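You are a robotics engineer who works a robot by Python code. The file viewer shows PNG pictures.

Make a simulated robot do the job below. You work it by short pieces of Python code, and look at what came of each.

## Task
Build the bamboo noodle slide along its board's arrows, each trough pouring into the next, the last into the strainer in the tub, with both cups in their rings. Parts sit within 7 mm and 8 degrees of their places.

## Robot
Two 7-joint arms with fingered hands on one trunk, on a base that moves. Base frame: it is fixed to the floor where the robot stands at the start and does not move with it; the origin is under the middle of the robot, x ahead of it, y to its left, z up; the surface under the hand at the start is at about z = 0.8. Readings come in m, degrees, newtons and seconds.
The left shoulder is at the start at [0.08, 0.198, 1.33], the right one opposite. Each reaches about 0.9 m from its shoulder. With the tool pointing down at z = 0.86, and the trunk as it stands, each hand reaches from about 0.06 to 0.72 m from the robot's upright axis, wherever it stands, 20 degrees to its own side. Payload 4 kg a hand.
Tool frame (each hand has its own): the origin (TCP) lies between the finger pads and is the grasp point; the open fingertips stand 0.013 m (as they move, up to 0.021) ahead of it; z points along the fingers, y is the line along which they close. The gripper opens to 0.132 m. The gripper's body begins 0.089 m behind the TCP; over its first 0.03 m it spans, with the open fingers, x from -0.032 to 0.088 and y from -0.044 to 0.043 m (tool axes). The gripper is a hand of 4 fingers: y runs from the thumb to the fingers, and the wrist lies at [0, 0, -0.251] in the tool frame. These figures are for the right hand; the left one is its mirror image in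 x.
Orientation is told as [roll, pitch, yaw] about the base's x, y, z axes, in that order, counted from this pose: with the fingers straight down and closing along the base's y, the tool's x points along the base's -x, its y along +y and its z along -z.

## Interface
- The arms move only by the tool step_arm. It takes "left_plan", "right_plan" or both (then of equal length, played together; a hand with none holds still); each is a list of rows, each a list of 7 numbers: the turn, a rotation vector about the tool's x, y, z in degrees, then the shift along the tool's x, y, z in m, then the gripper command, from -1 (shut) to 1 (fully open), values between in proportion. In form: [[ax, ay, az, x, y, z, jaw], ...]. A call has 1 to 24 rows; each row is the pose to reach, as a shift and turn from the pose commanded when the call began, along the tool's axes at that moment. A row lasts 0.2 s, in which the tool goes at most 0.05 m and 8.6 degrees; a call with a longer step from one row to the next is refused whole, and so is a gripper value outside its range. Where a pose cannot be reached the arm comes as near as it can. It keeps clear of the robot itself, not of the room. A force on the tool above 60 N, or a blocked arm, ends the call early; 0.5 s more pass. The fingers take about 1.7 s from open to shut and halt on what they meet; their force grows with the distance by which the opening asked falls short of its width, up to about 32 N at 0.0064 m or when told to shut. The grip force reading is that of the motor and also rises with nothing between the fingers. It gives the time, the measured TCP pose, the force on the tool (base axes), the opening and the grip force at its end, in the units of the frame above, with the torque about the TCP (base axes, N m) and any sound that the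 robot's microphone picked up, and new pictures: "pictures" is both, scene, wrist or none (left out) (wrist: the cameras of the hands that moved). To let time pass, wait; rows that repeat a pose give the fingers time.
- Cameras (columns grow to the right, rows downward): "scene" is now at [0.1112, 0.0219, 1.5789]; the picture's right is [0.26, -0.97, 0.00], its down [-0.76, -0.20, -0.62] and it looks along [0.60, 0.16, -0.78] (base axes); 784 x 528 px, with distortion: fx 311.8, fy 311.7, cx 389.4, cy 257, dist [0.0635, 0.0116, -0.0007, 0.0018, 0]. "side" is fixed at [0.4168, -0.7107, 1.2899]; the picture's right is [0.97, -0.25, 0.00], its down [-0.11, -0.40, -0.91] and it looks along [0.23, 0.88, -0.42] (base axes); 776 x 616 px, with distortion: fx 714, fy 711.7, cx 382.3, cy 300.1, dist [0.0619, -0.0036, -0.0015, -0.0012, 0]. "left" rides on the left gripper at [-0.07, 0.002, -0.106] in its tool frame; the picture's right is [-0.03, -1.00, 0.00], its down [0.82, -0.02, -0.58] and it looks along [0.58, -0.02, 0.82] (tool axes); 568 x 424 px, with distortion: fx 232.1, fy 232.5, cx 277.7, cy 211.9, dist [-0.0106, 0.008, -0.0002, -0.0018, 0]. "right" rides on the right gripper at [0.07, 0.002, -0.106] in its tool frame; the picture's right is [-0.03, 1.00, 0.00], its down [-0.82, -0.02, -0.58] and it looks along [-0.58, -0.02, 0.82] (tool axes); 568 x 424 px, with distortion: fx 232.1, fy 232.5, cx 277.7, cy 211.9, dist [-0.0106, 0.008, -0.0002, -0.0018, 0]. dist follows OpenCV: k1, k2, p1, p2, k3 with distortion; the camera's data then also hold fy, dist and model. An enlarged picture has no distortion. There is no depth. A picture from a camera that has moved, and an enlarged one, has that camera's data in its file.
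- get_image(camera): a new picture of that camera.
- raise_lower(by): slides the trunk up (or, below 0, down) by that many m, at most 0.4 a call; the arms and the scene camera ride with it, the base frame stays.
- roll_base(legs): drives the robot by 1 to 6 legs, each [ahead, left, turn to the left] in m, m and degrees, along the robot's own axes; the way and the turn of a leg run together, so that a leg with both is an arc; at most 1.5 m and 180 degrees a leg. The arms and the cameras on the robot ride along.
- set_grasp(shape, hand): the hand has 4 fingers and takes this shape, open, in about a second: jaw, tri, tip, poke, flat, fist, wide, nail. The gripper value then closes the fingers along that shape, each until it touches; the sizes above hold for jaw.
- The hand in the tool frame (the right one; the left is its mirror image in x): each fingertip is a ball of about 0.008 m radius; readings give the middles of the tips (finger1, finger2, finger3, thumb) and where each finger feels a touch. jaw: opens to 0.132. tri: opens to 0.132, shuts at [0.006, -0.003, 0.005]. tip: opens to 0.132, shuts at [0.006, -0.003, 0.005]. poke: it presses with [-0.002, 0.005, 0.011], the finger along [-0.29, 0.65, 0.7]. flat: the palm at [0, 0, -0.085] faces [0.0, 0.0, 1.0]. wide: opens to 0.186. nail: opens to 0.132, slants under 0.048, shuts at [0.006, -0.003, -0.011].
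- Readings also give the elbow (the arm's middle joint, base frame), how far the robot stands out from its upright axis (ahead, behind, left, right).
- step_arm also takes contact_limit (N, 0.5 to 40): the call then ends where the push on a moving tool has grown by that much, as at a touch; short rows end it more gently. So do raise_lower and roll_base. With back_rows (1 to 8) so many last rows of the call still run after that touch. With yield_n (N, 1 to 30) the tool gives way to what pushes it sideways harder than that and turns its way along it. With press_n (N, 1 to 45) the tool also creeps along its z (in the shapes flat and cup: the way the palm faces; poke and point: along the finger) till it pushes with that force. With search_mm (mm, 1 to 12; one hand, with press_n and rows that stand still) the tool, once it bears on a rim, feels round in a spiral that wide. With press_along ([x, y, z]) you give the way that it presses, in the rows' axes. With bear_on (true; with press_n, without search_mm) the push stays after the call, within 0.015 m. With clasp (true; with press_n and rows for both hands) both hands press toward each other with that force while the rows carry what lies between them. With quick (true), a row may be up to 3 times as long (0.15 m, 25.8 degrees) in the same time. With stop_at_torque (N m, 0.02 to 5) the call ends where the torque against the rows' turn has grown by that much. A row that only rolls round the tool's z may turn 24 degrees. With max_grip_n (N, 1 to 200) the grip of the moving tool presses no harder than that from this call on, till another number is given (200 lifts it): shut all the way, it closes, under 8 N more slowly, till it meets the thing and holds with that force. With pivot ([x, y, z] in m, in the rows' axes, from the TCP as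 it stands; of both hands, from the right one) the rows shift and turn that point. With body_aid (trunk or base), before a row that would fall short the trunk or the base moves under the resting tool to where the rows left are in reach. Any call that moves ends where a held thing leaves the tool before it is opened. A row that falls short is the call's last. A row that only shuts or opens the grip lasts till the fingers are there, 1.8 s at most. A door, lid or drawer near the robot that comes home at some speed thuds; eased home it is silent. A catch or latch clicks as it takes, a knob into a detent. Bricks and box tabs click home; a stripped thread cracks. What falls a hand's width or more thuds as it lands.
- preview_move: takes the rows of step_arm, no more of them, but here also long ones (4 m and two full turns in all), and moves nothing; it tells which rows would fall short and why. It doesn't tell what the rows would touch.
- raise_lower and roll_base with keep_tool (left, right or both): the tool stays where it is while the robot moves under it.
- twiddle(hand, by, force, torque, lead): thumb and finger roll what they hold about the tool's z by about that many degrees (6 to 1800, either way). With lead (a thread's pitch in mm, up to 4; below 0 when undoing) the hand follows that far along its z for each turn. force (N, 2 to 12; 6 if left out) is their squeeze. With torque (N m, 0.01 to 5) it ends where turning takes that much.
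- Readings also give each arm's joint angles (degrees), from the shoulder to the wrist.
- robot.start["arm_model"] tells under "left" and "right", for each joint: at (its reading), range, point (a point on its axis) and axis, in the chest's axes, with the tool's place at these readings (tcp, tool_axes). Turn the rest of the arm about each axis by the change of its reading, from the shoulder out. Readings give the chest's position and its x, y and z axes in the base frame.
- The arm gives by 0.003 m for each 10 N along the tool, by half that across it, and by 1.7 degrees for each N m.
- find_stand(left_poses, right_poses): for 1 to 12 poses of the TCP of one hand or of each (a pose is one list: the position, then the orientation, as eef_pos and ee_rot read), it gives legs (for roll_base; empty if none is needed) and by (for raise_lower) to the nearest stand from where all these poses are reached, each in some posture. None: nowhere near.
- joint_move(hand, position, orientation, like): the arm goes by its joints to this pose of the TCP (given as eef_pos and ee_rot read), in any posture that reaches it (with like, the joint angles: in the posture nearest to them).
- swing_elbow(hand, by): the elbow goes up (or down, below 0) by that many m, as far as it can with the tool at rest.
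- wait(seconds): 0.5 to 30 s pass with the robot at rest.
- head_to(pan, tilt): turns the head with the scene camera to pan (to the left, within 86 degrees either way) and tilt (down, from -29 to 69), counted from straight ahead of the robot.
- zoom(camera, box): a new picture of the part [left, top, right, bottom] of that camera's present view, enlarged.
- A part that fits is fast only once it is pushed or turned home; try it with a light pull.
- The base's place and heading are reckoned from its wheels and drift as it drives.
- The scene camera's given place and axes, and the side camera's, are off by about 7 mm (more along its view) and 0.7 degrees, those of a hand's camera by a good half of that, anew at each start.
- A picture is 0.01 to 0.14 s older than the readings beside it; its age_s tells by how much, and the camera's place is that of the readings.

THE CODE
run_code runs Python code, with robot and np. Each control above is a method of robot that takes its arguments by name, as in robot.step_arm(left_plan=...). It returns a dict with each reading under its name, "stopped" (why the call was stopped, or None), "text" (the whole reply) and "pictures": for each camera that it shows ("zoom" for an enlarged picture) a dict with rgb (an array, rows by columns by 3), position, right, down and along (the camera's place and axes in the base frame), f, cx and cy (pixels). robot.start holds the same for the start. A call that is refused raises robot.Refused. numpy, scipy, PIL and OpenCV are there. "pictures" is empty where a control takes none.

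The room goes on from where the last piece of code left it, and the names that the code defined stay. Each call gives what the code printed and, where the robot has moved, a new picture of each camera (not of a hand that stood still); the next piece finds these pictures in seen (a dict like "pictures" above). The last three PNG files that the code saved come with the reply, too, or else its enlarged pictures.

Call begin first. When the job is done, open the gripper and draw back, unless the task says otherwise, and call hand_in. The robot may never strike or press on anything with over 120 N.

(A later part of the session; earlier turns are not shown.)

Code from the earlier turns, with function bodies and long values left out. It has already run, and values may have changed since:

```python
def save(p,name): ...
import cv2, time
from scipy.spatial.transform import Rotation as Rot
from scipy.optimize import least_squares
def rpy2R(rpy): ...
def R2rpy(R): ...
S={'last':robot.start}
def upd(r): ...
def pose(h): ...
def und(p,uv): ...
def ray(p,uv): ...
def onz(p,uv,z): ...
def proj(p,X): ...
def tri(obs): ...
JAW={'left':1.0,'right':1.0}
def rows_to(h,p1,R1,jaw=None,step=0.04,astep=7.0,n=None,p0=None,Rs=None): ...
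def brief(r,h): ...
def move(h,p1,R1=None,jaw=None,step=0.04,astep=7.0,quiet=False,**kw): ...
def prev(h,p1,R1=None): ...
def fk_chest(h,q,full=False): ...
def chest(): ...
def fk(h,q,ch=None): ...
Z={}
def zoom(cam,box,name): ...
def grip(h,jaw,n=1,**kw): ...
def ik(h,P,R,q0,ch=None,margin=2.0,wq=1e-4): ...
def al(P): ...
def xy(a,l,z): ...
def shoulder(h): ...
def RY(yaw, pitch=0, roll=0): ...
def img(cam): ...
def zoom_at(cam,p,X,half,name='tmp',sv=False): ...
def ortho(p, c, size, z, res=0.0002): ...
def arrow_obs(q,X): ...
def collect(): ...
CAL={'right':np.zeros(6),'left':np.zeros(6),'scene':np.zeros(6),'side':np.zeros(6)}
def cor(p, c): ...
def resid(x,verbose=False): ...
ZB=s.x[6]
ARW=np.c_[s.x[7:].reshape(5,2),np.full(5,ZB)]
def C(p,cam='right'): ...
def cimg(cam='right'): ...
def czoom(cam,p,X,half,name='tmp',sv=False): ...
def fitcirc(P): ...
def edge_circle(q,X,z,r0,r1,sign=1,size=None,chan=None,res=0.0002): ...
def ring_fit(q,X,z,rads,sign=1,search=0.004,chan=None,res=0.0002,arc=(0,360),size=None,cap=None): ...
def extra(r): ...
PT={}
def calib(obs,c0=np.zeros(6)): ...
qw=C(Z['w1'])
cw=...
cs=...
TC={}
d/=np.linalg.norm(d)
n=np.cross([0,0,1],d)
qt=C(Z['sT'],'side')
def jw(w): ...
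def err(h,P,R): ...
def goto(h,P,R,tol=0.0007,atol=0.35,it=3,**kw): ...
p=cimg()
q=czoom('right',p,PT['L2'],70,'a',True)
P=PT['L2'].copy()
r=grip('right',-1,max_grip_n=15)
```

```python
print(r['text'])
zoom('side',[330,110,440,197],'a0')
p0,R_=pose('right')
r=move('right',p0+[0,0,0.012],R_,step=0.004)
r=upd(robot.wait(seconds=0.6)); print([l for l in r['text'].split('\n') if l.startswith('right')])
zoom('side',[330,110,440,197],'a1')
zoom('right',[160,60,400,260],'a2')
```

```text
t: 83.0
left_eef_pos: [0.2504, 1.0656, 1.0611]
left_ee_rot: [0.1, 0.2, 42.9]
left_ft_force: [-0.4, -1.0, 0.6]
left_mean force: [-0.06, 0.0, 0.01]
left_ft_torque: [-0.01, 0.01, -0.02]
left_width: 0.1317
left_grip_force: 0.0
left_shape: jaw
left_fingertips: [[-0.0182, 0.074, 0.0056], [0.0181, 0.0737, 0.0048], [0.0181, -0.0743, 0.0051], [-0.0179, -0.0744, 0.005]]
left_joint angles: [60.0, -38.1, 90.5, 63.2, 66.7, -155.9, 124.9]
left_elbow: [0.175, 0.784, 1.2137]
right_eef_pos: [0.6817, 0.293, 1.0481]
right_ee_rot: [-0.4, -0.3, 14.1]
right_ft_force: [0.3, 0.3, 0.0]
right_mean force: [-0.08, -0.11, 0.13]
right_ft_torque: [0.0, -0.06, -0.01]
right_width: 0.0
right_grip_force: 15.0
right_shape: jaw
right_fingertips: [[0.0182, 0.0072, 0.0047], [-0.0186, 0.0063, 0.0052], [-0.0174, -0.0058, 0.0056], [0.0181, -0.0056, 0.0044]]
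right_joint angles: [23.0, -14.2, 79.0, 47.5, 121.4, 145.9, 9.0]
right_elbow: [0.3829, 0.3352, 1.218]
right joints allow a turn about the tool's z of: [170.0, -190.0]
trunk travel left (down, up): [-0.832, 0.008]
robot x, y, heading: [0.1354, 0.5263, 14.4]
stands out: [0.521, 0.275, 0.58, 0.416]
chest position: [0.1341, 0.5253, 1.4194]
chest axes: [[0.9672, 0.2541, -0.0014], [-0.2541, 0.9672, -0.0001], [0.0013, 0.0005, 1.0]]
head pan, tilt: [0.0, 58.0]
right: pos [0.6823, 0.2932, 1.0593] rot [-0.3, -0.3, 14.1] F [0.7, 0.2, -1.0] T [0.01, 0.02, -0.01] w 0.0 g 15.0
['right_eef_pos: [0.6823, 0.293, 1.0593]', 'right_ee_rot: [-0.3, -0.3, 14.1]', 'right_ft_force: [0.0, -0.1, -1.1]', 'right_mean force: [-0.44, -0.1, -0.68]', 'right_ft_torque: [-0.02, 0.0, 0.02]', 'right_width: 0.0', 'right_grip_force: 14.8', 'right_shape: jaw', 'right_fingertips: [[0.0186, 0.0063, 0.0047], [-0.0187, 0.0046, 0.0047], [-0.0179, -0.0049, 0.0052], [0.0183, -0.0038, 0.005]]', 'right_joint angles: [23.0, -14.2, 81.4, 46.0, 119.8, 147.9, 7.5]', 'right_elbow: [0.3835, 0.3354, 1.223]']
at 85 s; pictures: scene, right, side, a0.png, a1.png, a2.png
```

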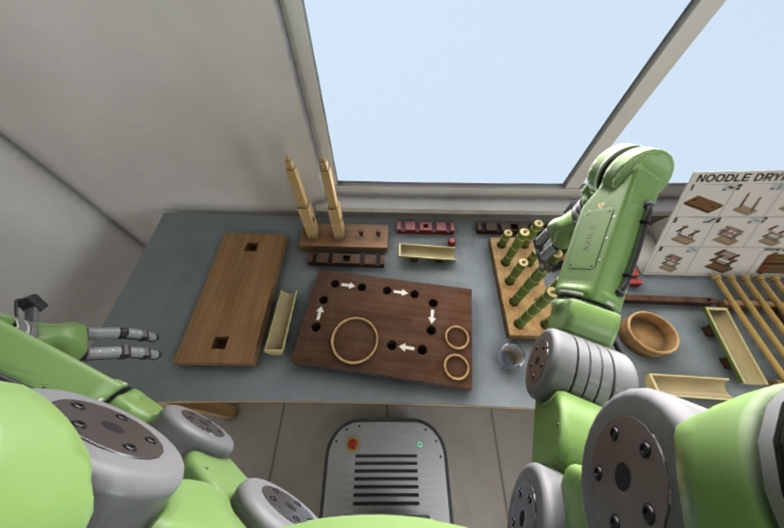

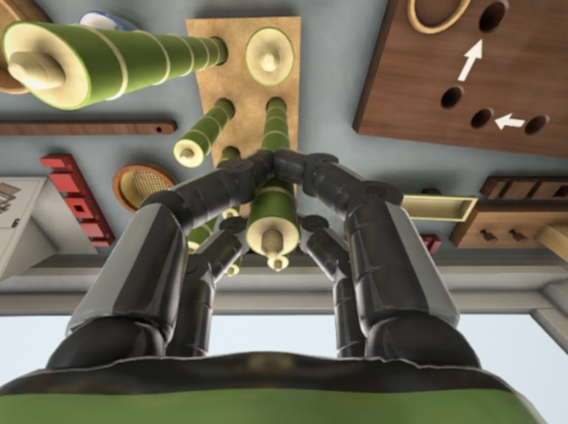

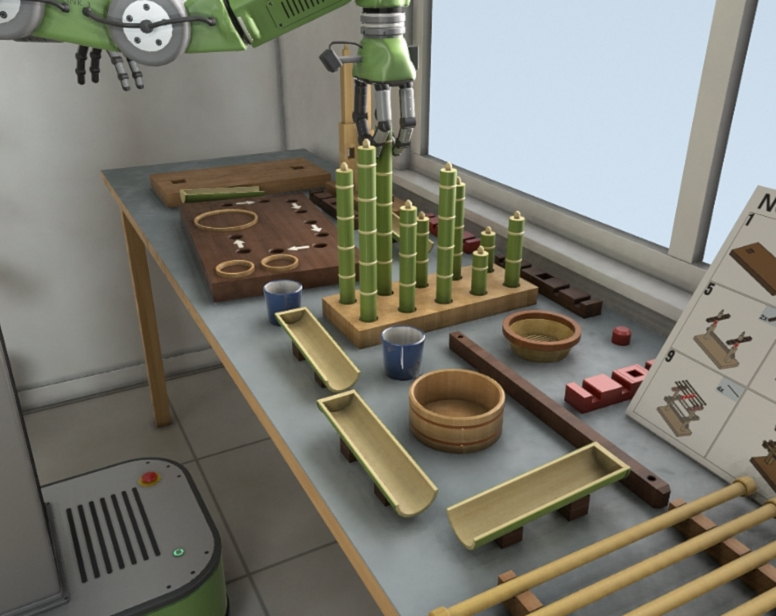

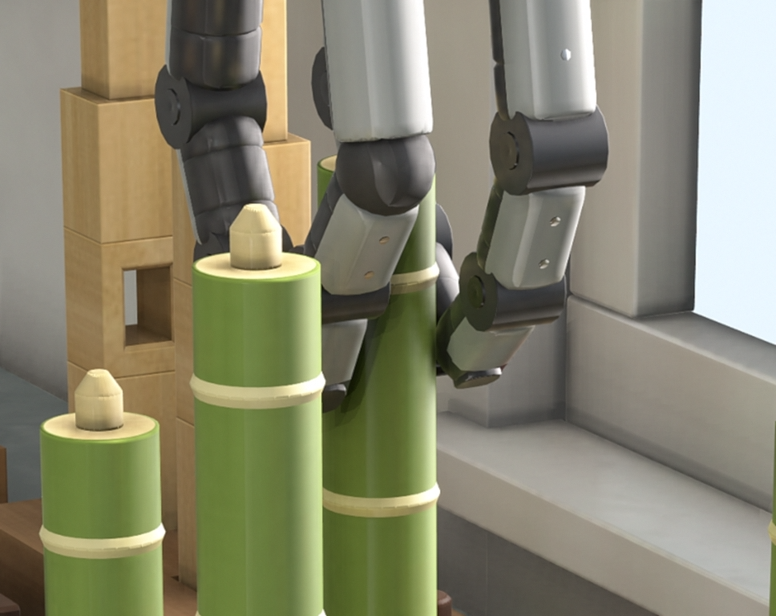

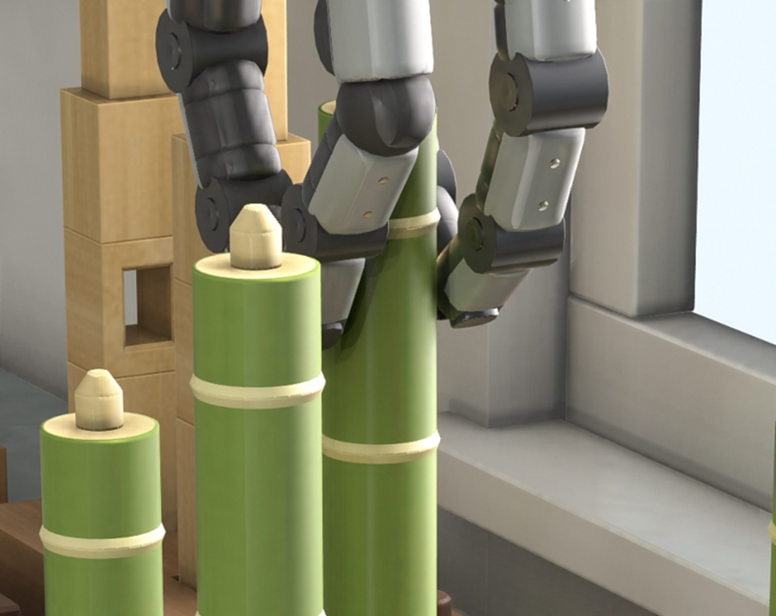

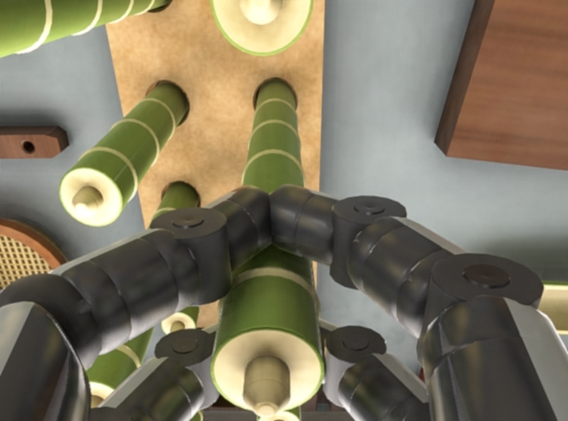

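```python
p0,R_=pose('right')
r=move('right',p0+[0,0,-0.016],R_,step=0.002,contact_limit=4)
print(r['right_fingertips'], r.get('right_mean force'))
print([l for l in r['text'].split('\n') if 'touch' in l])
r=grip('right',jw(0.045),n=2)
P=PT['L2'].copy(); P[2]=1.105
move('right',P,RY(0),step=0.02)
move('right',xy(0.80,0.12,1.135),RY(0))
move('right',xy(0.80,0.33,1.12),RY(0))
r=upd(robot.set_grasp(shape='tri',hand='right')); print(r['right_fingertips'],r['right_width'])
for j in (-0.2,-0.5,-0.64,-0.8,-1):
    r=grip('right',j)
    if j==-0.64: zoom('right',[100,80,460,350],'a')
r=upd(robot.set_grasp(shape='tip',hand='right')); print(r['right_fingertips'],r['right_width'])
for j in (-0.2,-0.64,-1):
    r=grip('right',j)
    if j==-0.64: zoom('right',[100,80,460,350],'b')
```

```text
right: pos [0.6813, 0.2936, 1.0435] rot [-0.4, -0.3, 14.1] F [0.9, -0.2, 0.6] T [0.01, 0.01, -0.01] w 0.0 g 15.1
[[0.0186, 0.0063, 0.0047], [-0.0187, 0.0046, 0.0047], [-0.0179, -0.0049, 0.0052], [0.0183, -0.0038, 0.005]] None
[]
right: pos [0.6813, 0.2936, 1.0434] rot [-0.4, -0.3, 14.1] F [0.1, -0.4, -0.3] T [0.01, -0.03, 0.0] w 0.0446 g 0.1
  tips [[0.0182, 0.0301, 0.0051], [-0.0179, 0.0301, 0.006], [-0.0173, -0.0292, 0.0051], [0.0177, -0.0312, 0.0048]]
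right: pos [0.6808, 0.2909, 1.1056] rot [0.1, 0.1, 14.1] F [0.1, 0.1, 0.6] T [-0.01, -0.03, 0.03] w 0.0446 g 0.0
right: pos [0.7484, 0.3102, 1.134] rot [0.3, 0.4, 14.1] F [0.2, 0.2, 0.3] T [-0.02, -0.05, -0.01] w 0.0446 g 0.1
right: pos [0.6948, 0.5145, 1.1207] rot [0.1, -0.6, 14.1] F [-0.4, 0.5, 0.1] T [0.03, 0.02, 0.03] w 0.0446 g 0.1
[[0.0184, 0.0725, 0.0064], [-0.0175, 0.0733, 0.0052], [-0.0179, -0.073, 0.0061], [0.0191, -0.0728, 0.0062]] 0.1249
right: pos [0.696, 0.5142, 1.1222] rot [0.1, -0.6, 14.1] F [-0.5, 0.0, -0.3] T [0.01, -0.01, 0.01] w 0.052 g 0.1
  tips [[0.0186, 0.0335, 0.0058], [-0.0176, 0.0338, 0.0054], [-0.0181, -0.034, 0.0045], [0.0178, -0.0347, 0.0061]]
right: pos [0.696, 0.5142, 1.1221] rot [0.1, -0.6, 14.1] F [0.5, -0.3, 0.2] T [0.03, 0.0, -0.02] w 0.0323 g 0.1
  tips [[0.0176, 0.023, 0.0051], [-0.0178, 0.0229, 0.0048], [-0.018, -0.0229, 0.0048], [0.0179, -0.0234, 0.0051]]
right: pos [0.696, 0.5142, 1.1222] rot [0.1, -0.6, 14.1] F [-0.7, -1.0, -0.3] T [0.02, -0.05, 0.01] w 0.0222 g 0.0
  tips [[0.0183, 0.0193, 0.0048], [-0.0176, 0.0178, 0.0053], [-0.0186, -0.0185, 0.0047], [0.0184, -0.0191, 0.0058]]
right: pos [0.696, 0.5142, 1.1221] rot [0.1, -0.6, 14.1] F [-0.5, 0.0, -0.3] T [-0.01, -0.01, 0.01] w 0.0106 g 0.1
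  tips [[0.0179, 0.0088, 0.0043], [-0.0182, 0.0091, 0.0037], [-0.0183, -0.0097, 0.0037], [0.0179, -0.0122, 0.0041]]
right: pos [0.696, 0.5142, 1.1222] rot [0.1, -0.6, 14.1] F [0.3, 0.0, 0.0] T [0.02, -0.01, -0.02] w 0.0 g 15.1
  tips [[0.0172, 0.0055, 0.0047], [-0.0186, 0.0051, 0.0054], [-0.0182, -0.006, 0.0047], [0.0193, -0.0033, 0.0056]]
[[0.0173, 0.0699, 0.0063], [-0.0178, 0.0671, 0.0076], [-0.0179, -0.072, 0.0064], [0.0194, -0.0701, 0.0062]] 0.1266
right: pos [0.696, 0.5142, 1.1221] rot [0.1, -0.6, 14.1] F [1.1, -0.7, 1.7] T [-0.01, 0.01, -0.01] w 0.0514 g 0.1
  tips [[0.0179, 0.0343, 0.0049], [-0.0188, 0.0329, 0.005], [-0.0178, -0.0339, 0.0051], [0.018, -0.0348, 0.005]]
right: pos [0.696, 0.5142, 1.1222] rot [0.1, -0.6, 14.1] F [0.6, 0.3, 0.0] T [-0.01, 0.0, 0.01] w 0.0231 g 0.0
  tips [[0.0183, 0.0183, 0.0049], [-0.0187, 0.0181, 0.005], [-0.0174, -0.018, 0.0049], [0.0182, -0.0194, 0.0045]]
right: pos [0.696, 0.5142, 1.1222] rot [0.1, -0.6, 14.1] F [-0.7, -0.1, -0.4] T [-0.01, 0.01, -0.02] w 0.0002 g 15.5
  tips [[0.0181, 0.0051, 0.0055], [-0.0185, 0.0055, 0.0049], [-0.018, -0.0057, 0.0051], [0.0191, -0.0055, 0.0055]]
at 106 s; pictures: scene, right, side, a.png, b.png
```

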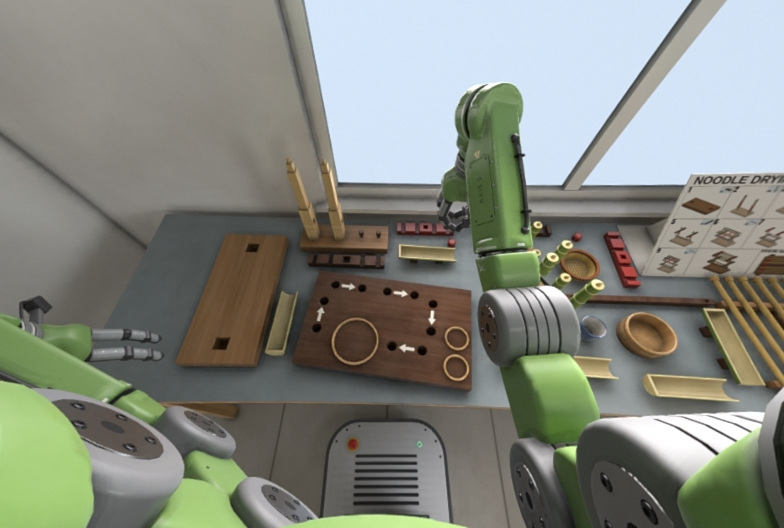

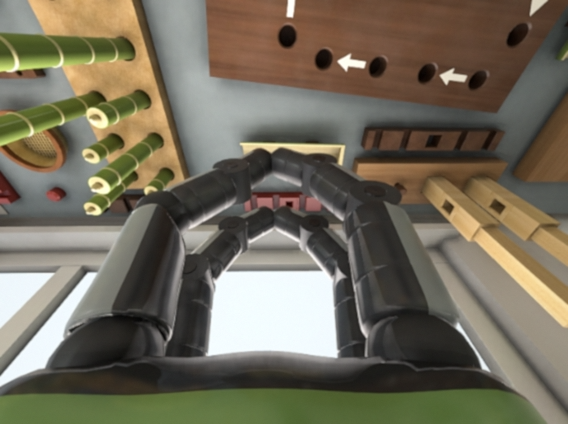

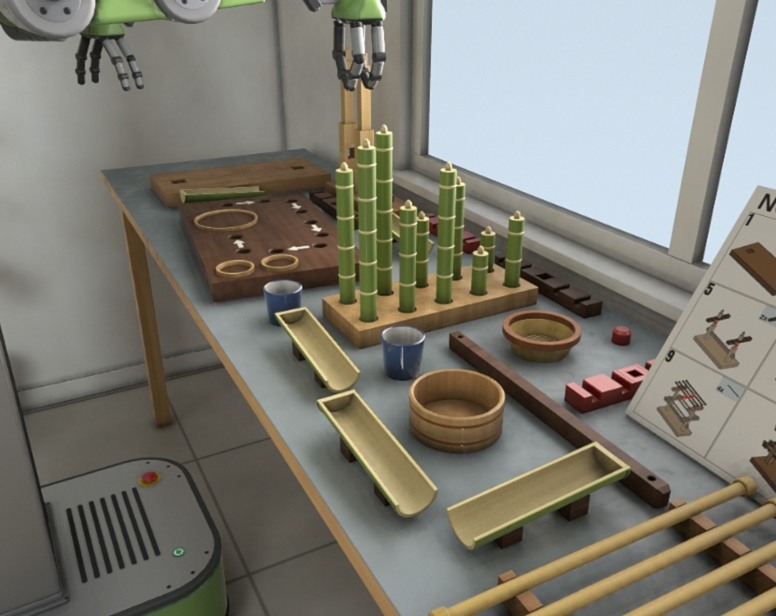

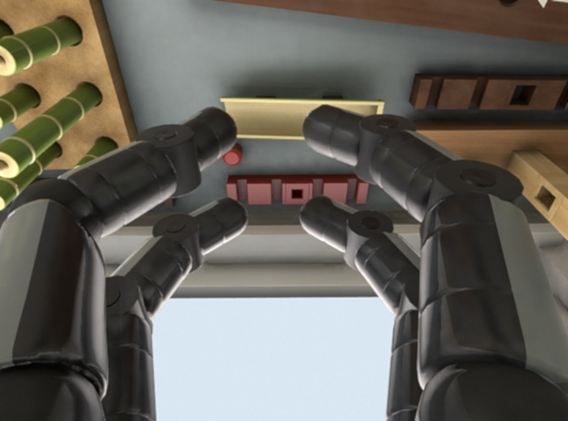

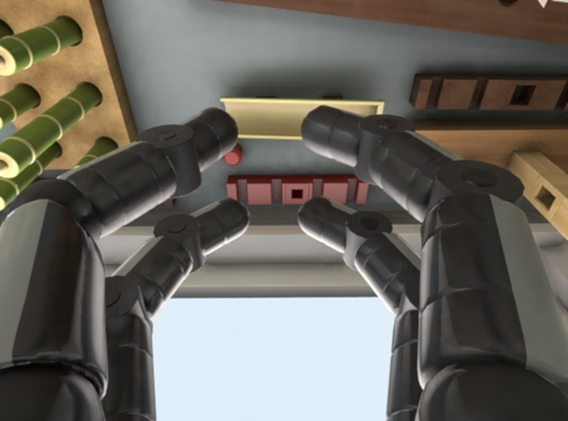

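```python
r=upd(robot.set_grasp(shape='jaw',hand='right')); JAW['right']=1.0
move('right',xy(0.76,0.40,1.04),RY(0),jaw=jw(0.06))
def see_arrow(i):
    p=cimg(); q=czoom('right',p,ARW[i],48); im,G=ortho(q,ARW[i],0.056,ZB); m=(im.min(2)>150).astype(np.uint8)
    n,lab,st,cen=cv2.connectedComponentsWithStats(m); k=1+np.argmax(st[1:,4]); return (al(G[lab==k].mean(0))-al(ARW[i]))[:2]*1000
p0=al(pose('right')[0]); cum=np.zeros(3); print(see_arrow(2))
for d in [(0,0,0),(0.002,0,0),(0.002,0,0),(-0.002,0,0),(-0.002,0,0),(0,0.002,0),(0,-0.002,0),(0,0,0.002),(0,0,0.002),(0,0,-0.002),(0,0,-0.002),(0.001,0,0),(-0.001,0,0)]:
    r=upd(robot.step_arm(right_plan=[[0,0,0,*d,JAW['right']]])); cum+=np.array(d)*[-1,1,-1]
    print(d,((al(pose('right')[0])-p0-cum)*1000).round(1),r['right_ee_rot'],r['chest position'],see_arrow(2).round(1))
```

```text
right: pos [0.6412, 0.5741, 1.0394] rot [-0.2, 0.1, 14.1] F [0.3, 0.1, 0.7] T [-0.04, -0.03, 0.02] w 0.0766 g 0.1
[ 0.6038 -2.0828]
(0, 0, 0) [ 0.  -0.2 -0.3] [-0.1, 0.1, 14.1] [0.1355, 0.5256, 1.4274] [ 0.5 -2.1]
(0.002, 0, 0) [ 0.7 -1.2  0. ] [-0.1, 0.1, 14.1] [0.1355, 0.5257, 1.4274] [-1.1 -0.4]
(0.002, 0, 0) [-0.1 -0.7 -0.2] [-0.1, 0.0, 14.1] [0.1356, 0.5257, 1.4274] [-1.1 -0. ]
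(-0.002, 0, 0) [-0.7 -2.1 -1.5] [-0.1, 0.2, 14.1] [0.1356, 0.5257, 1.4274] [-0.5 -0.1]
(-0.002, 0, 0) [-1.6 -1.7 -1.6] [-0.1, 0.1, 14.1] [0.1356, 0.5257, 1.4274] [-0.8 -0.9]
(0, 0.002, 0) [-1.1 -1.  -1.6] [-0.1, 0.1, 14.1] [0.1355, 0.5257, 1.4274] [-0.2  0.5]
(0, -0.002, 0) [ 0.1 -1.4 -0.7] [-0.1, 0.1, 14.1] [0.1355, 0.5257, 1.4274] [0.1 0. ]
(0, 0, 0.002) [ 0.  -2.1 -1.5] [-0.1, 0.1, 14.1] [0.1356, 0.5256, 1.4274] [-0.9  1.2]
(0, 0, 0.002) [-1.  -1.4 -0.8] [-0.1, 0.1, 14.1] [0.1355, 0.5257, 1.4274] [0.2 0.1]
(0, 0, -0.002) [-0.2 -2.5 -2.1] [-0.1, 0.1, 14.1] [0.1355, 0.5257, 1.4274] [-0.6 -1.4]
(0, 0, -0.002) [ 0.5 -0.6 -0.1] [-0.1, 0.1, 14.1] [0.1355, 0.5257, 1.4274] [-0.4  0.2]
(0.001, 0, 0) [-1.6 -1.3 -2.6] [-0.1, 0.1, 14.1] [0.1356, 0.5257, 1.4274] [ 0.3 -0.5]
(-0.001, 0, 0) [-0.7 -2.4 -0.7] [-0.1, 0.1, 14.1] [0.1357, 0.5257, 1.4274] [-0.7 -0.3]
at 116 s; pictures: scene, right, side, 245_zoom.png, 248_zoom.png, 251_zoom.png
```

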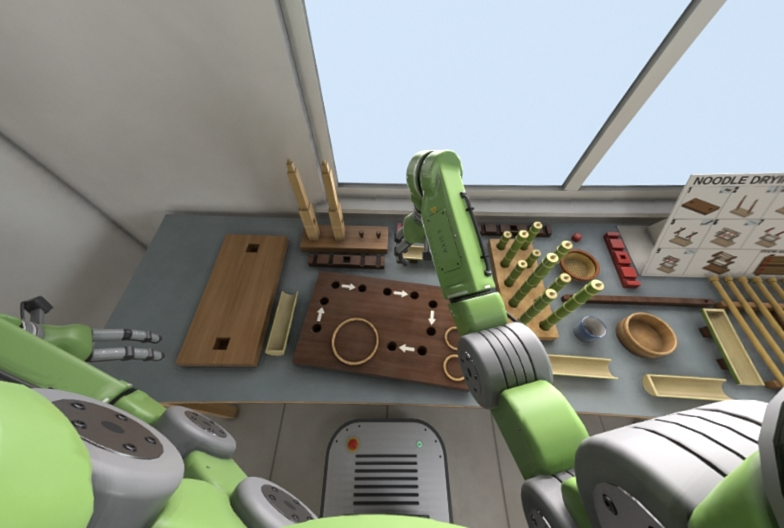

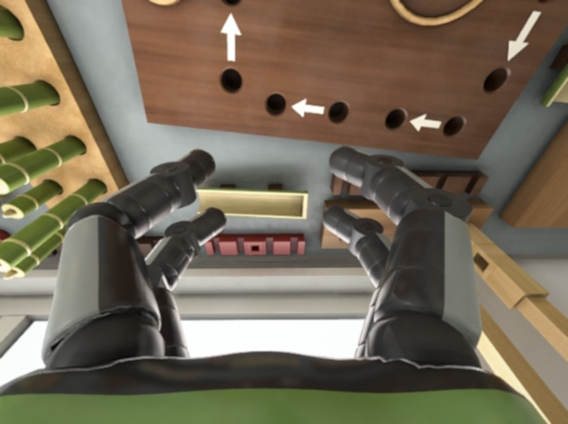

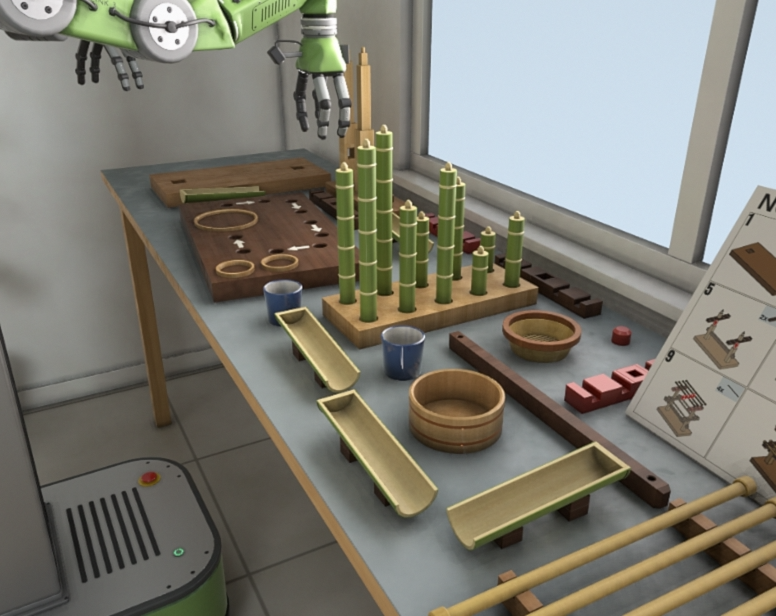

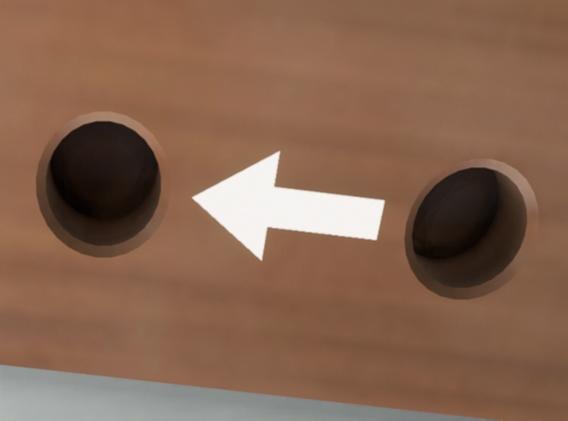

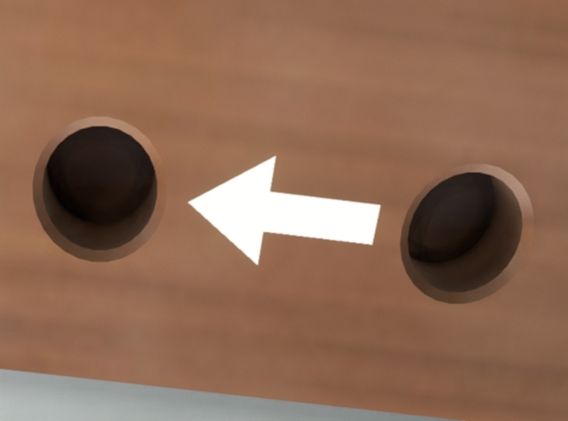

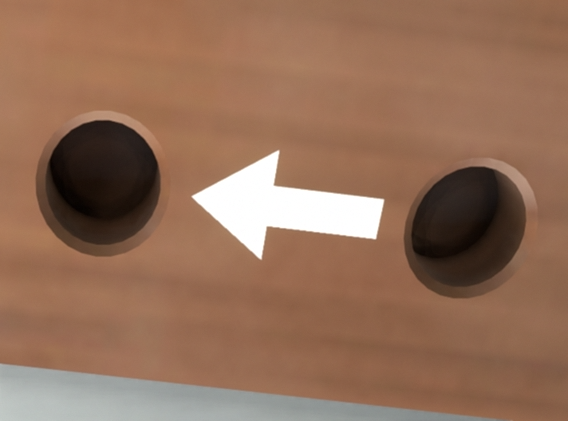

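```python
def meas(h):
    r=S['last']; return np.array(r[h+'_eef_pos']), rpy2R(r[h+'_ee_rot'])
EST={h:meas(h) for h in ('left','right')}
def pose(h): return EST[h]
def fuse(h,P,R,r,k=0.3):
    p,Rm=meas(h); e=p-P; a=Rot.from_matrix(Rm@R.T).as_rotvec()
    if r.get('stopped') or np.linalg.norm(e)>0.005 or np.degrees(np.linalg.norm(a))>1.5:
        if not r.get('stopped'): print('  !! off by',(e*1000).round(1),np.degrees(a).round(1))
        EST[h]=(p,Rm)
    else: EST[h]=(P+k*e,Rot.from_rotvec(k*a).as_matrix()@R)
def resync():
    for h in ('left','right'): EST[h]=meas(h)
def brief(r,h):
    P,R=meas(h); e=R2rpy(Rot.from_euler('z',-14,degrees=True).as_matrix()@R)
    s=f"{h}: al {al(P).round(4).tolist()} rot {e.round(1).tolist()} F {r[h+'_ft_force']} w {r[h+'_width']} g {r[h+'_grip_force']}"
    if r.get(h+'_mean force'): s+=f" Fm {r[h+'_mean force']}"
    if r.get('stopped'): s+=f" STOPPED: {r['stopped']}"
    print(s)
def move(h,p1,R1=None,jaw=None,step=0.04,astep=7.0,quiet=False,hold=0,k=0.3,**kw):
    p0,Rs=pose(h)
    R1=Rs if R1 is None else np.array(R1); p1=np.array(p1,float)
    if jaw is not None: JAW[h]=jaw
    while True:
        p0,Rs=pose(h)
        rows=rows_to(h,p1,R1,None,step,astep); rows+=[rows[-1]]*hold
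        last=len(rows)<=24; rows=rows[:24]
        r=upd(robot.step_arm(**{h+'_plan':[[float(x) for x in q] for q in rows]},**kw))
        q=np.array(rows[-1]); fuse(h,p0+Rs@q[3:6],Rs@Rot.from_rotvec(q[:3],degrees=True).as_matrix(),r,k)
        if last or r.get('stopped') or np.linalg.norm(pose(h)[0]-p0)<1e-3: break
    if not quiet or r.get('stopped'): brief(r,h)
    extra(r)
    return r
def C(p,cam='right',filt=False):
    q=cor(p,CAL[cam])
    if filt and cam in('left','right'):
        pm,Rm=meas(cam); pe,Re=pose(cam); D=Re@Rm.T
        q['position']=pe+D@(q['position']-pm)
        for k in('right','down','along'): q[k]=D@q[k]
    return q
def cimg(cam='right'): return C(img(cam),cam,True)
def czoom(cam,p,X,half,name='tmp',sv=False):
    q=C(zoom_at(cam,p,X,half,name,sv),cam,True); Z[name]=q; return q
def find_top(X,h='right'):
    p=cimg(h); d=np.linalg.norm(p['position']-X); q=czoom(h,p,X,max(48,int(232*0.035/d)))
    Xc,r,sc,vis=ring_fit(q,X,X[2],[0.0115],sign=-1,search=0.005,chan=lambda im:np.log(im[...,0]+10),size=0.05)
    print('top',al(Xc),'shift mm',((al(Xc)-al(X))*1000).round(1),'r',round(r,4),'score',round(sc,2)); return Xc,vis
OFF=np.array([-0.018,0,0.005])   # pinch point of the far pair, tool frame
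def tcp_for(X,R): return np.array(X)-R@OFF
move('right',xy(0.80,0.33,1.125),RY(0),jaw=jw(0.05),quiet=True)
move('right',xy(0.79,0.125,1.125),RY(0),quiet=True)
T=PT['L2'].copy(); R_=RY(0)
move('right',tcp_for(T+[0,0,0.018],R_),R_)
T,vis=find_top(T); save(vis,'v.png')
move('right',tcp_for(T+[0,0,-0.036],R_),R_,step=0.015,jaw=jw(0.042))
r=grip('right',-1,max_grip_n=20); print([l for l in r['text'].split('\n') if 'touch' in l])
zoom('side',[330,110,440,197],'a1'); zoom('right',[160,60,400,260],'a2')
```

```text
right: al [0.7115, 0.1189, 1.0997] rot [0.0, 0.0, -0.4] F [0.2, -0.5, -0.2] w 0.0505 g 0.0
top [0.7362 0.1211 1.0765] shift mm [3.9 1.7 0. ] r 0.0119 score 0.55
right: al [0.7192, 0.1216, 1.0446] rot [0.1, -0.1, -0.1] F [-1.3, -0.5, -0.2] w 0.0431 g 0.1
right: al [0.7191, 0.1217, 1.0448] rot [-0.0, -0.1, -0.1] F [0.0, -0.2, -1.1] w 0.0031 g 19.4 Fm [0.06, -0.13, -0.02]
  tips [[0.0187, 0.0056, 0.0049], [-0.0179, 0.0147, 0.0044], [-0.018, -0.0174, 0.0048], [0.019, -0.0037, 0.005]]
['right_touch: [-, [-0.0171, 0.0092, 0.0051], [-0.0175, -0.0133, 0.0053], -]']
at 125 s; pictures: scene, right, side, v.png, a1.png, a2.png
```

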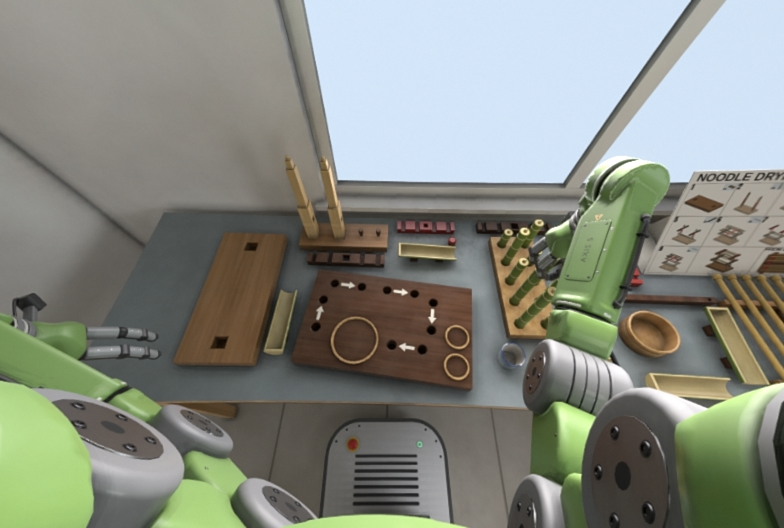

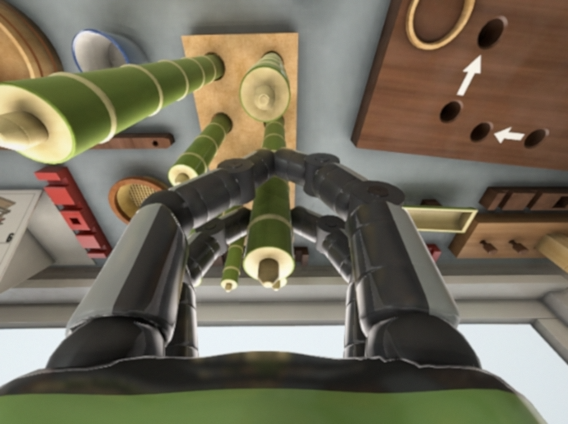

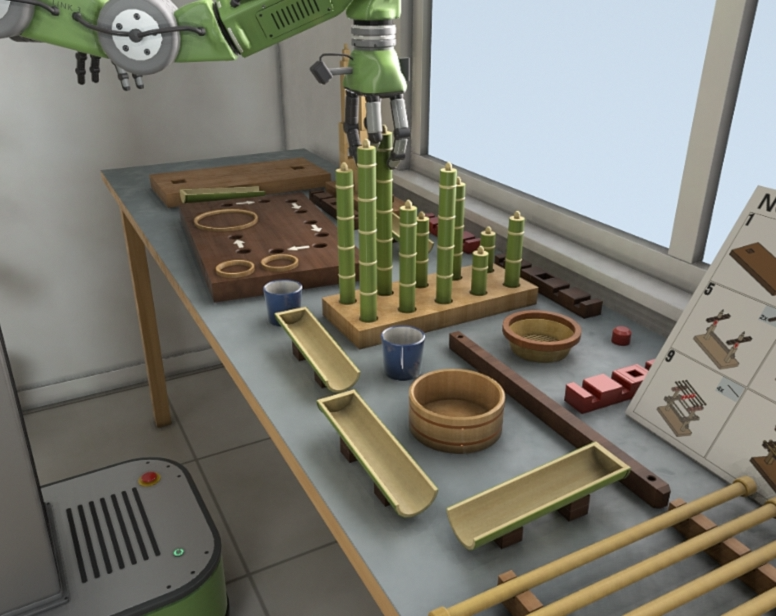

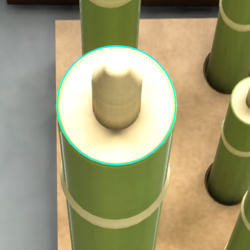

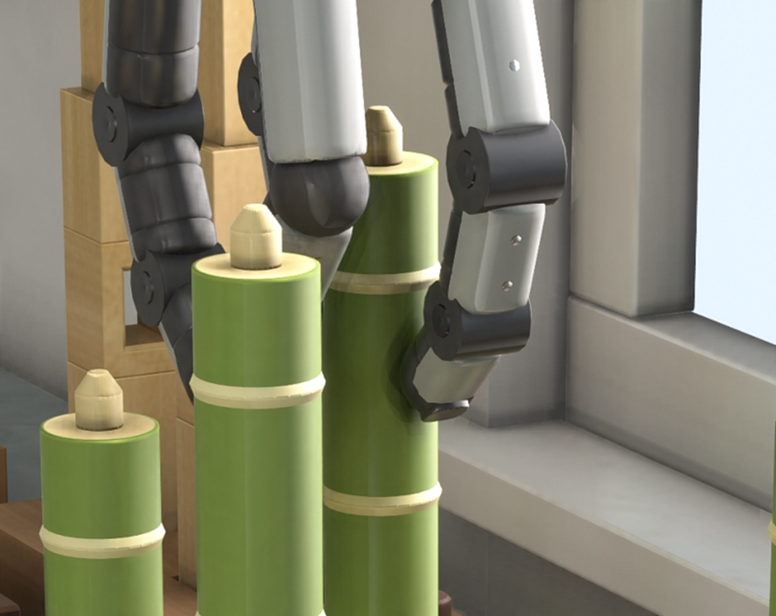

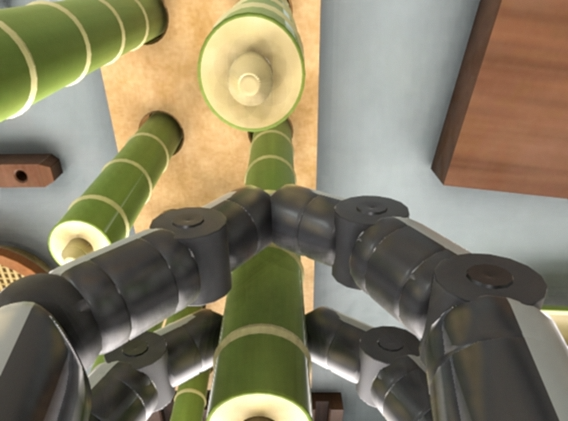

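```python
def tool(X,h='right'):
    P,R=pose(h); return (np.array(X)-P)@R
def world(x,h='right'):
    P,R=pose(h); return P+np.array(x)@R.T
p=cimg(); print('est',al(pose('right')[0]),'meas',al(meas('right')[0]))
print('pred px',proj(p,world([[0.018,0.001,0.005],[-0.018,0,0.005]])))
X,vis=find_top(T); print('tool',tool(X)); save(vis,'v.png')
p0,R_=pose('right')
r=move('right',p0+[0,0,-0.004],R_,step=0.001,contact_limit=4,hold=2)
r=move('right',p0+[0,0,0.015],R_,step=0.005,hold=3)
print(r['right_fingertips'],r.get('right_touch'))
p=cimg(); X,vis=find_top(T+[0,0,0.015]); print('tool',tool(X)); save(vis,'v2.png')
zoom('side',[330,110,440,197],'a1')
```

```text
est [0.7185 0.1212 1.0452] meas [0.7191 0.1217 1.0448]
pred px [[271.6453 168.4738]
 [271.7888 222.5561]]
top [0.7344 0.1205 1.0765] shift mm [-1.8 -0.6  0. ] r 0.0123 score 0.6
tool [-0.016  -0.0007 -0.0313]
right: al [0.7198, 0.1216, 1.044] rot [0.0, -0.2, -0.1] F [-0.2, 0.5, 3.0] w 0.0034 g 20.1 Fm [0.43, -0.68, 4.99] STOPPED: stopped in row 7 (right hand): the force on the tool changed by as much as was asked; the commanded pose now lies on the row's line, as far along as the tool got
  >> stopped in row 7 (right hand): the force on the tool changed by as much as was asked; the commanded pose now lies on the row's line, as far along as the tool got
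right: al [0.7196, 0.1206, 1.0591] rot [-0.0, -0.1, -0.1] F [0.0, -0.8, -0.4] w 0.0034 g 19.8 Fm [-0.08, 0.16, -0.84]
[[0.0187, 0.0056, 0.0049], [-0.0178, 0.0138, 0.0032], [-0.0178, -0.0181, 0.004], [0.0188, -0.0031, 0.0039]] [None, [-0.0174, 0.0083, 0.0047], [-0.0162, -0.0125, 0.0045], None]
top [0.7338 0.1204 1.0915] shift mm [-2.4 -0.7  0. ] r 0.0123 score 0.56
tool [-0.015  -0.0006 -0.0316]
at 129 s; pictures: scene, right, side, v.png, v2.png, a1.png
```

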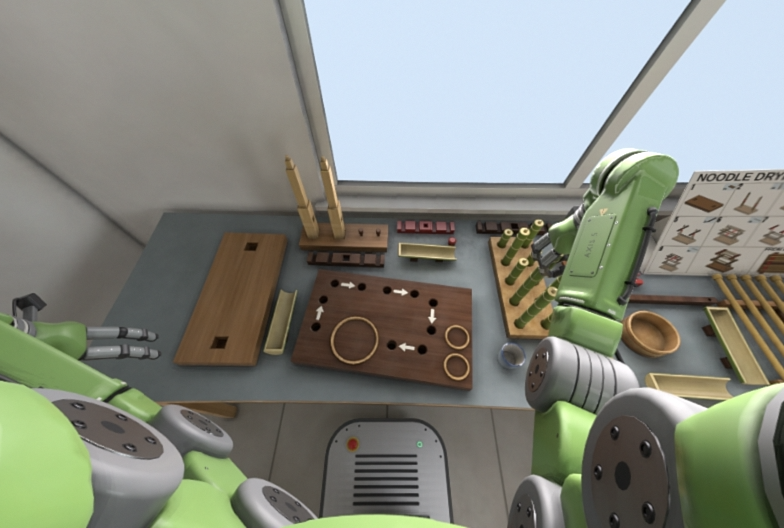

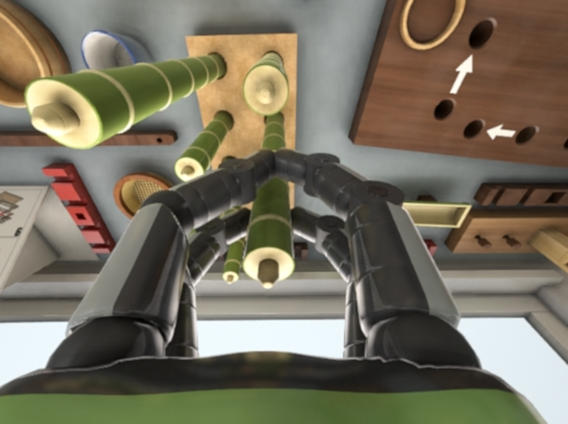

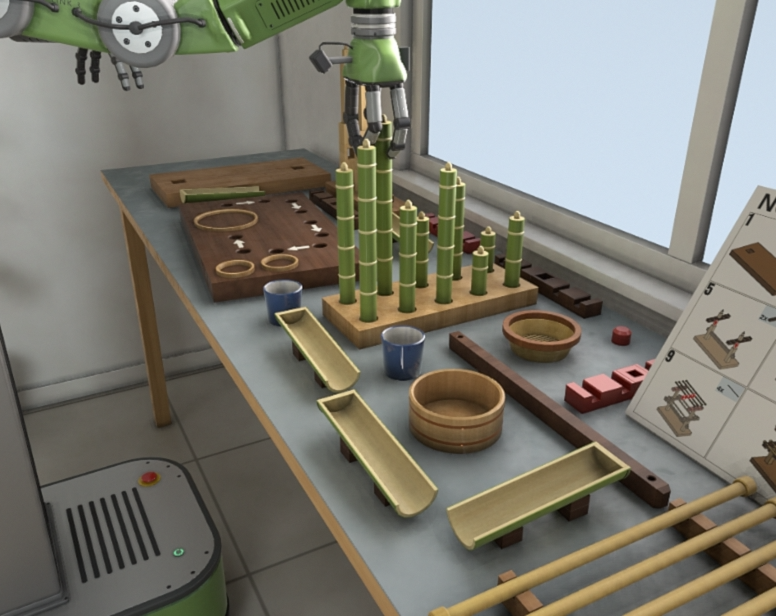

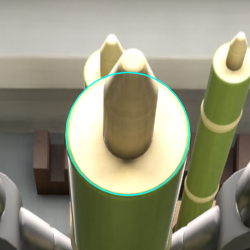

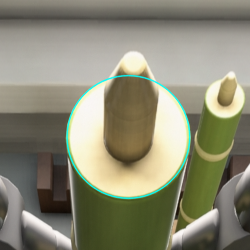

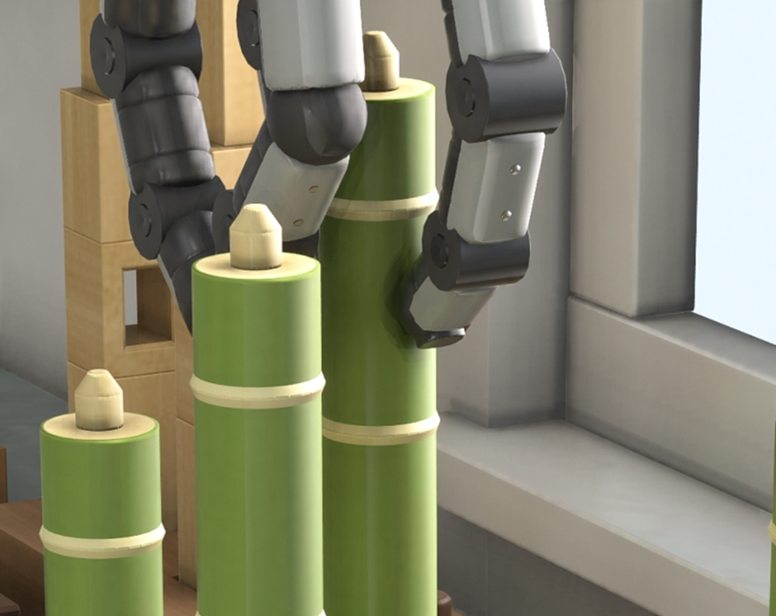

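```python
R_=RY(0); p0=pose('right')[0]; p0[2]=1.10
move('right',p0,R_,step=0.012)
zoom('side',[330,230,440,317],'a1')
move('right',xy(0.745,0.21,1.10),R_,step=0.02)
r=move('right',xy(0.745,0.40,1.10),R_,step=0.025,hold=2)
print(r.get('right_touch'))
zoom('side',[270,100,430,290],'a2'); zoom('right',[200,60,344,168],'a3')
```

```text
!! off by [  0.8  -0.3 -40.9] [ 0.  -0.1 -0.1]
right: al [0.7196, 0.1206, 1.0591] rot [-0.0, -0.1, -0.1] F [-0.3, -0.8, -0.8] w 0.0034 g 19.8
right: al [0.7432, 0.21, 1.1005] rot [-0.0, -0.1, -0.1] F [-0.1, 0.3, -0.6] w 0.0034 g 19.9
right: al [0.7421, 0.4006, 1.1008] rot [-0.0, -0.1, -0.1] F [0.6, -0.2, 0.5] w 0.0034 g 20.1 Fm [-0.04, 0.29, -0.46]
[None, [-0.0175, 0.0093, 0.0039], [-0.0162, -0.0134, 0.0038], None]
at 133 s; pictures: scene, right, side, a1.png, a2.png, a3.png
```

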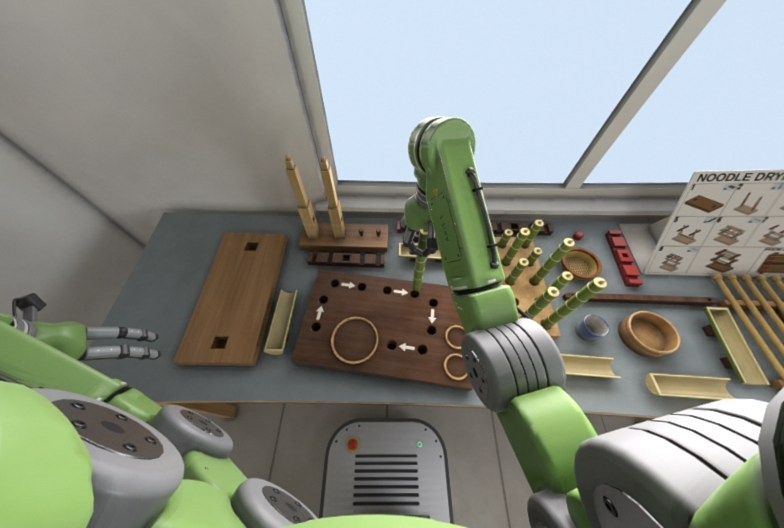

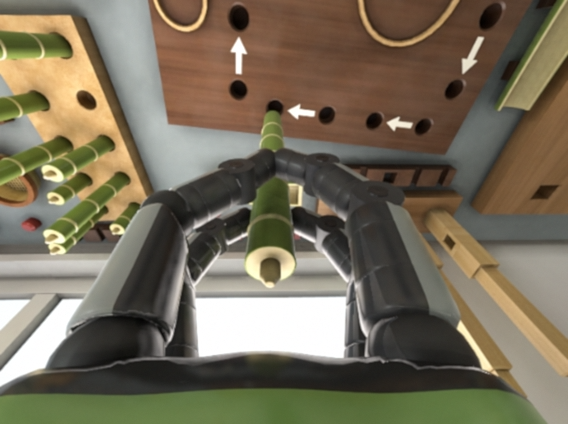

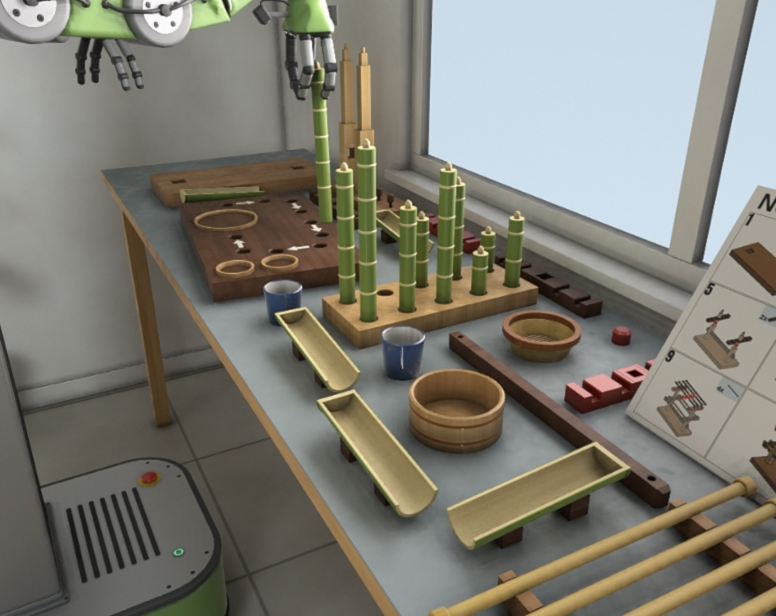

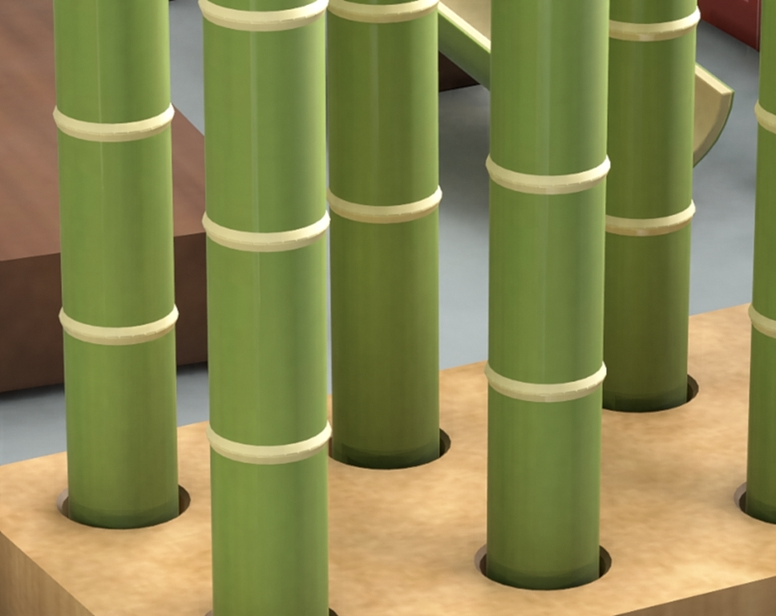

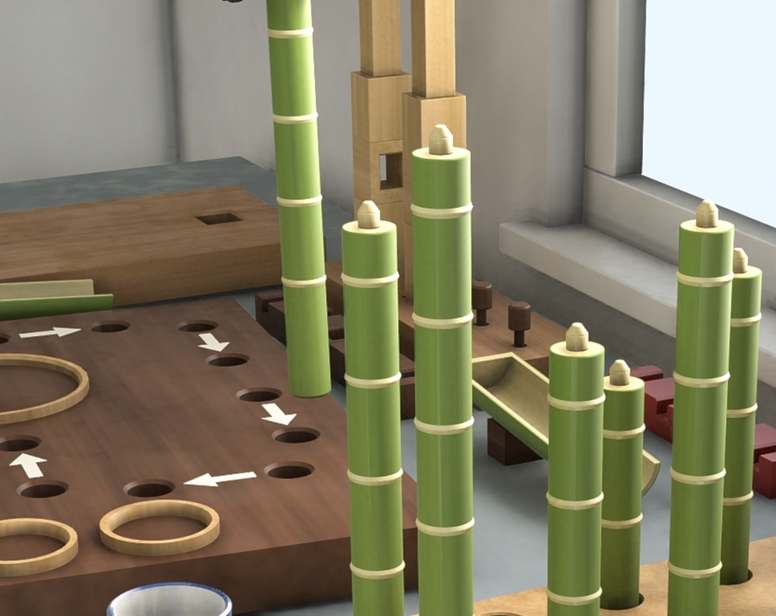

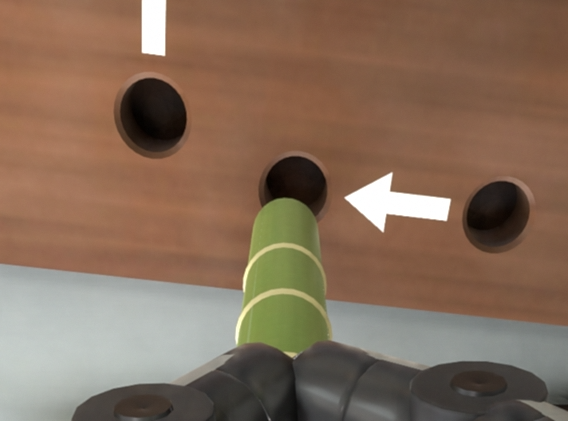

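```python
def pose(h): return EST[h][0].copy(),EST[h][1].copy()
class Off(Exception): pass
def fuse(h,P,R,r,k=0.3):
    p,Rm=meas(h); e=p-P; a=Rot.from_matrix(Rm@R.T).as_rotvec()
    if r.get('stopped') or np.linalg.norm(e)>0.006 or np.degrees(np.linalg.norm(a))>1.8:
        EST[h]=(p,Rm)
        if not r.get('stopped'):
            brief(r,h); extra(r); raise Off(f'off by {(e*1000).round(1)} {np.degrees(a).round(1)}')
    else: EST[h]=(P+k*e,Rot.from_rotvec(k*a).as_matrix()@R)
def mv(*a,**k):
    r=move(*a,**k)
    if r.get('stopped'): raise Off('stopped')
    return r
a=Z['sdr']['rgb']; b=zoom('side',[300,115,560,321],'sdr2')['rgb']
save(np.hstack([cv2.absdiff(a,b)*3,b]),'d.png')
# fit a cylinder to the green silhouette in two views
def green(im):
    im=im.astype(float); return (im[...,1]-0.5*(im[...,0]+im[...,2]))/(im.mean(2)+20)
def draw_post(q,top,bot,r=0.012,name=None):
    vis=q['rgb'].copy(); ax=(top-bot)/np.linalg.norm(top-bot)
    e1=np.cross(ax,[1,0,0]); e1/=np.linalg.norm(e1); e2=np.cross(ax,e1); th=np.linspace(0,2*np.pi,60)
    for c in (top,bot):
        uv=proj(q,c+r*(np.cos(th)[:,None]*e1+np.sin(th)[:,None]*e2)); cv2.polylines(vis,[np.clip(uv*16,-1e6,1e6).astype(np.int32)],True,(255,0,255),1,cv2.LINE_AA,4)
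    return vis
qs=C(Z['a2'],'side'); qw=C(Z['a3'],filt=True)
top=world([-0.0155,-0.0007,-0.0315])
def circ(c,r,n=72,ax=np.array([0,0,1.])):
    e1=np.cross(ax,[1,0,0]); e1/=np.linalg.norm(e1); e2=np.cross(ax,e1); th=np.linspace(0,2*np.pi,n)
    return c+r*(np.cos(th)[:,None]*e1+np.sin(th)[:,None]*e2)
def f(B):
    a=proj(qs,circ(B,0.0115,360)); b=proj(qw,circ(B,0.0115,360))
    return [(a[:,0].max()+a[:,0].min())/2-309.5,a[:,1].max()-397.5,(b[:,0].max()+b[:,0].min())/2-285,b[:,1].min()-197.5]
s=least_squares(f,top-[0,0,0.276],x_scale=1e-3,diff_step=1e-4); print(al(s.x),s.fun,'tool',tool(s.x),'len',np.linalg.norm(top-s.x))
```

```text
[0.7577 0.397  0.8614] [ 1.1687 -0.2981  0.242  -0.6555] tool [-0.0135 -0.0032  0.2388] len 0.2703581728167571
at 133 s; pictures: sdr2.png, d.png
```

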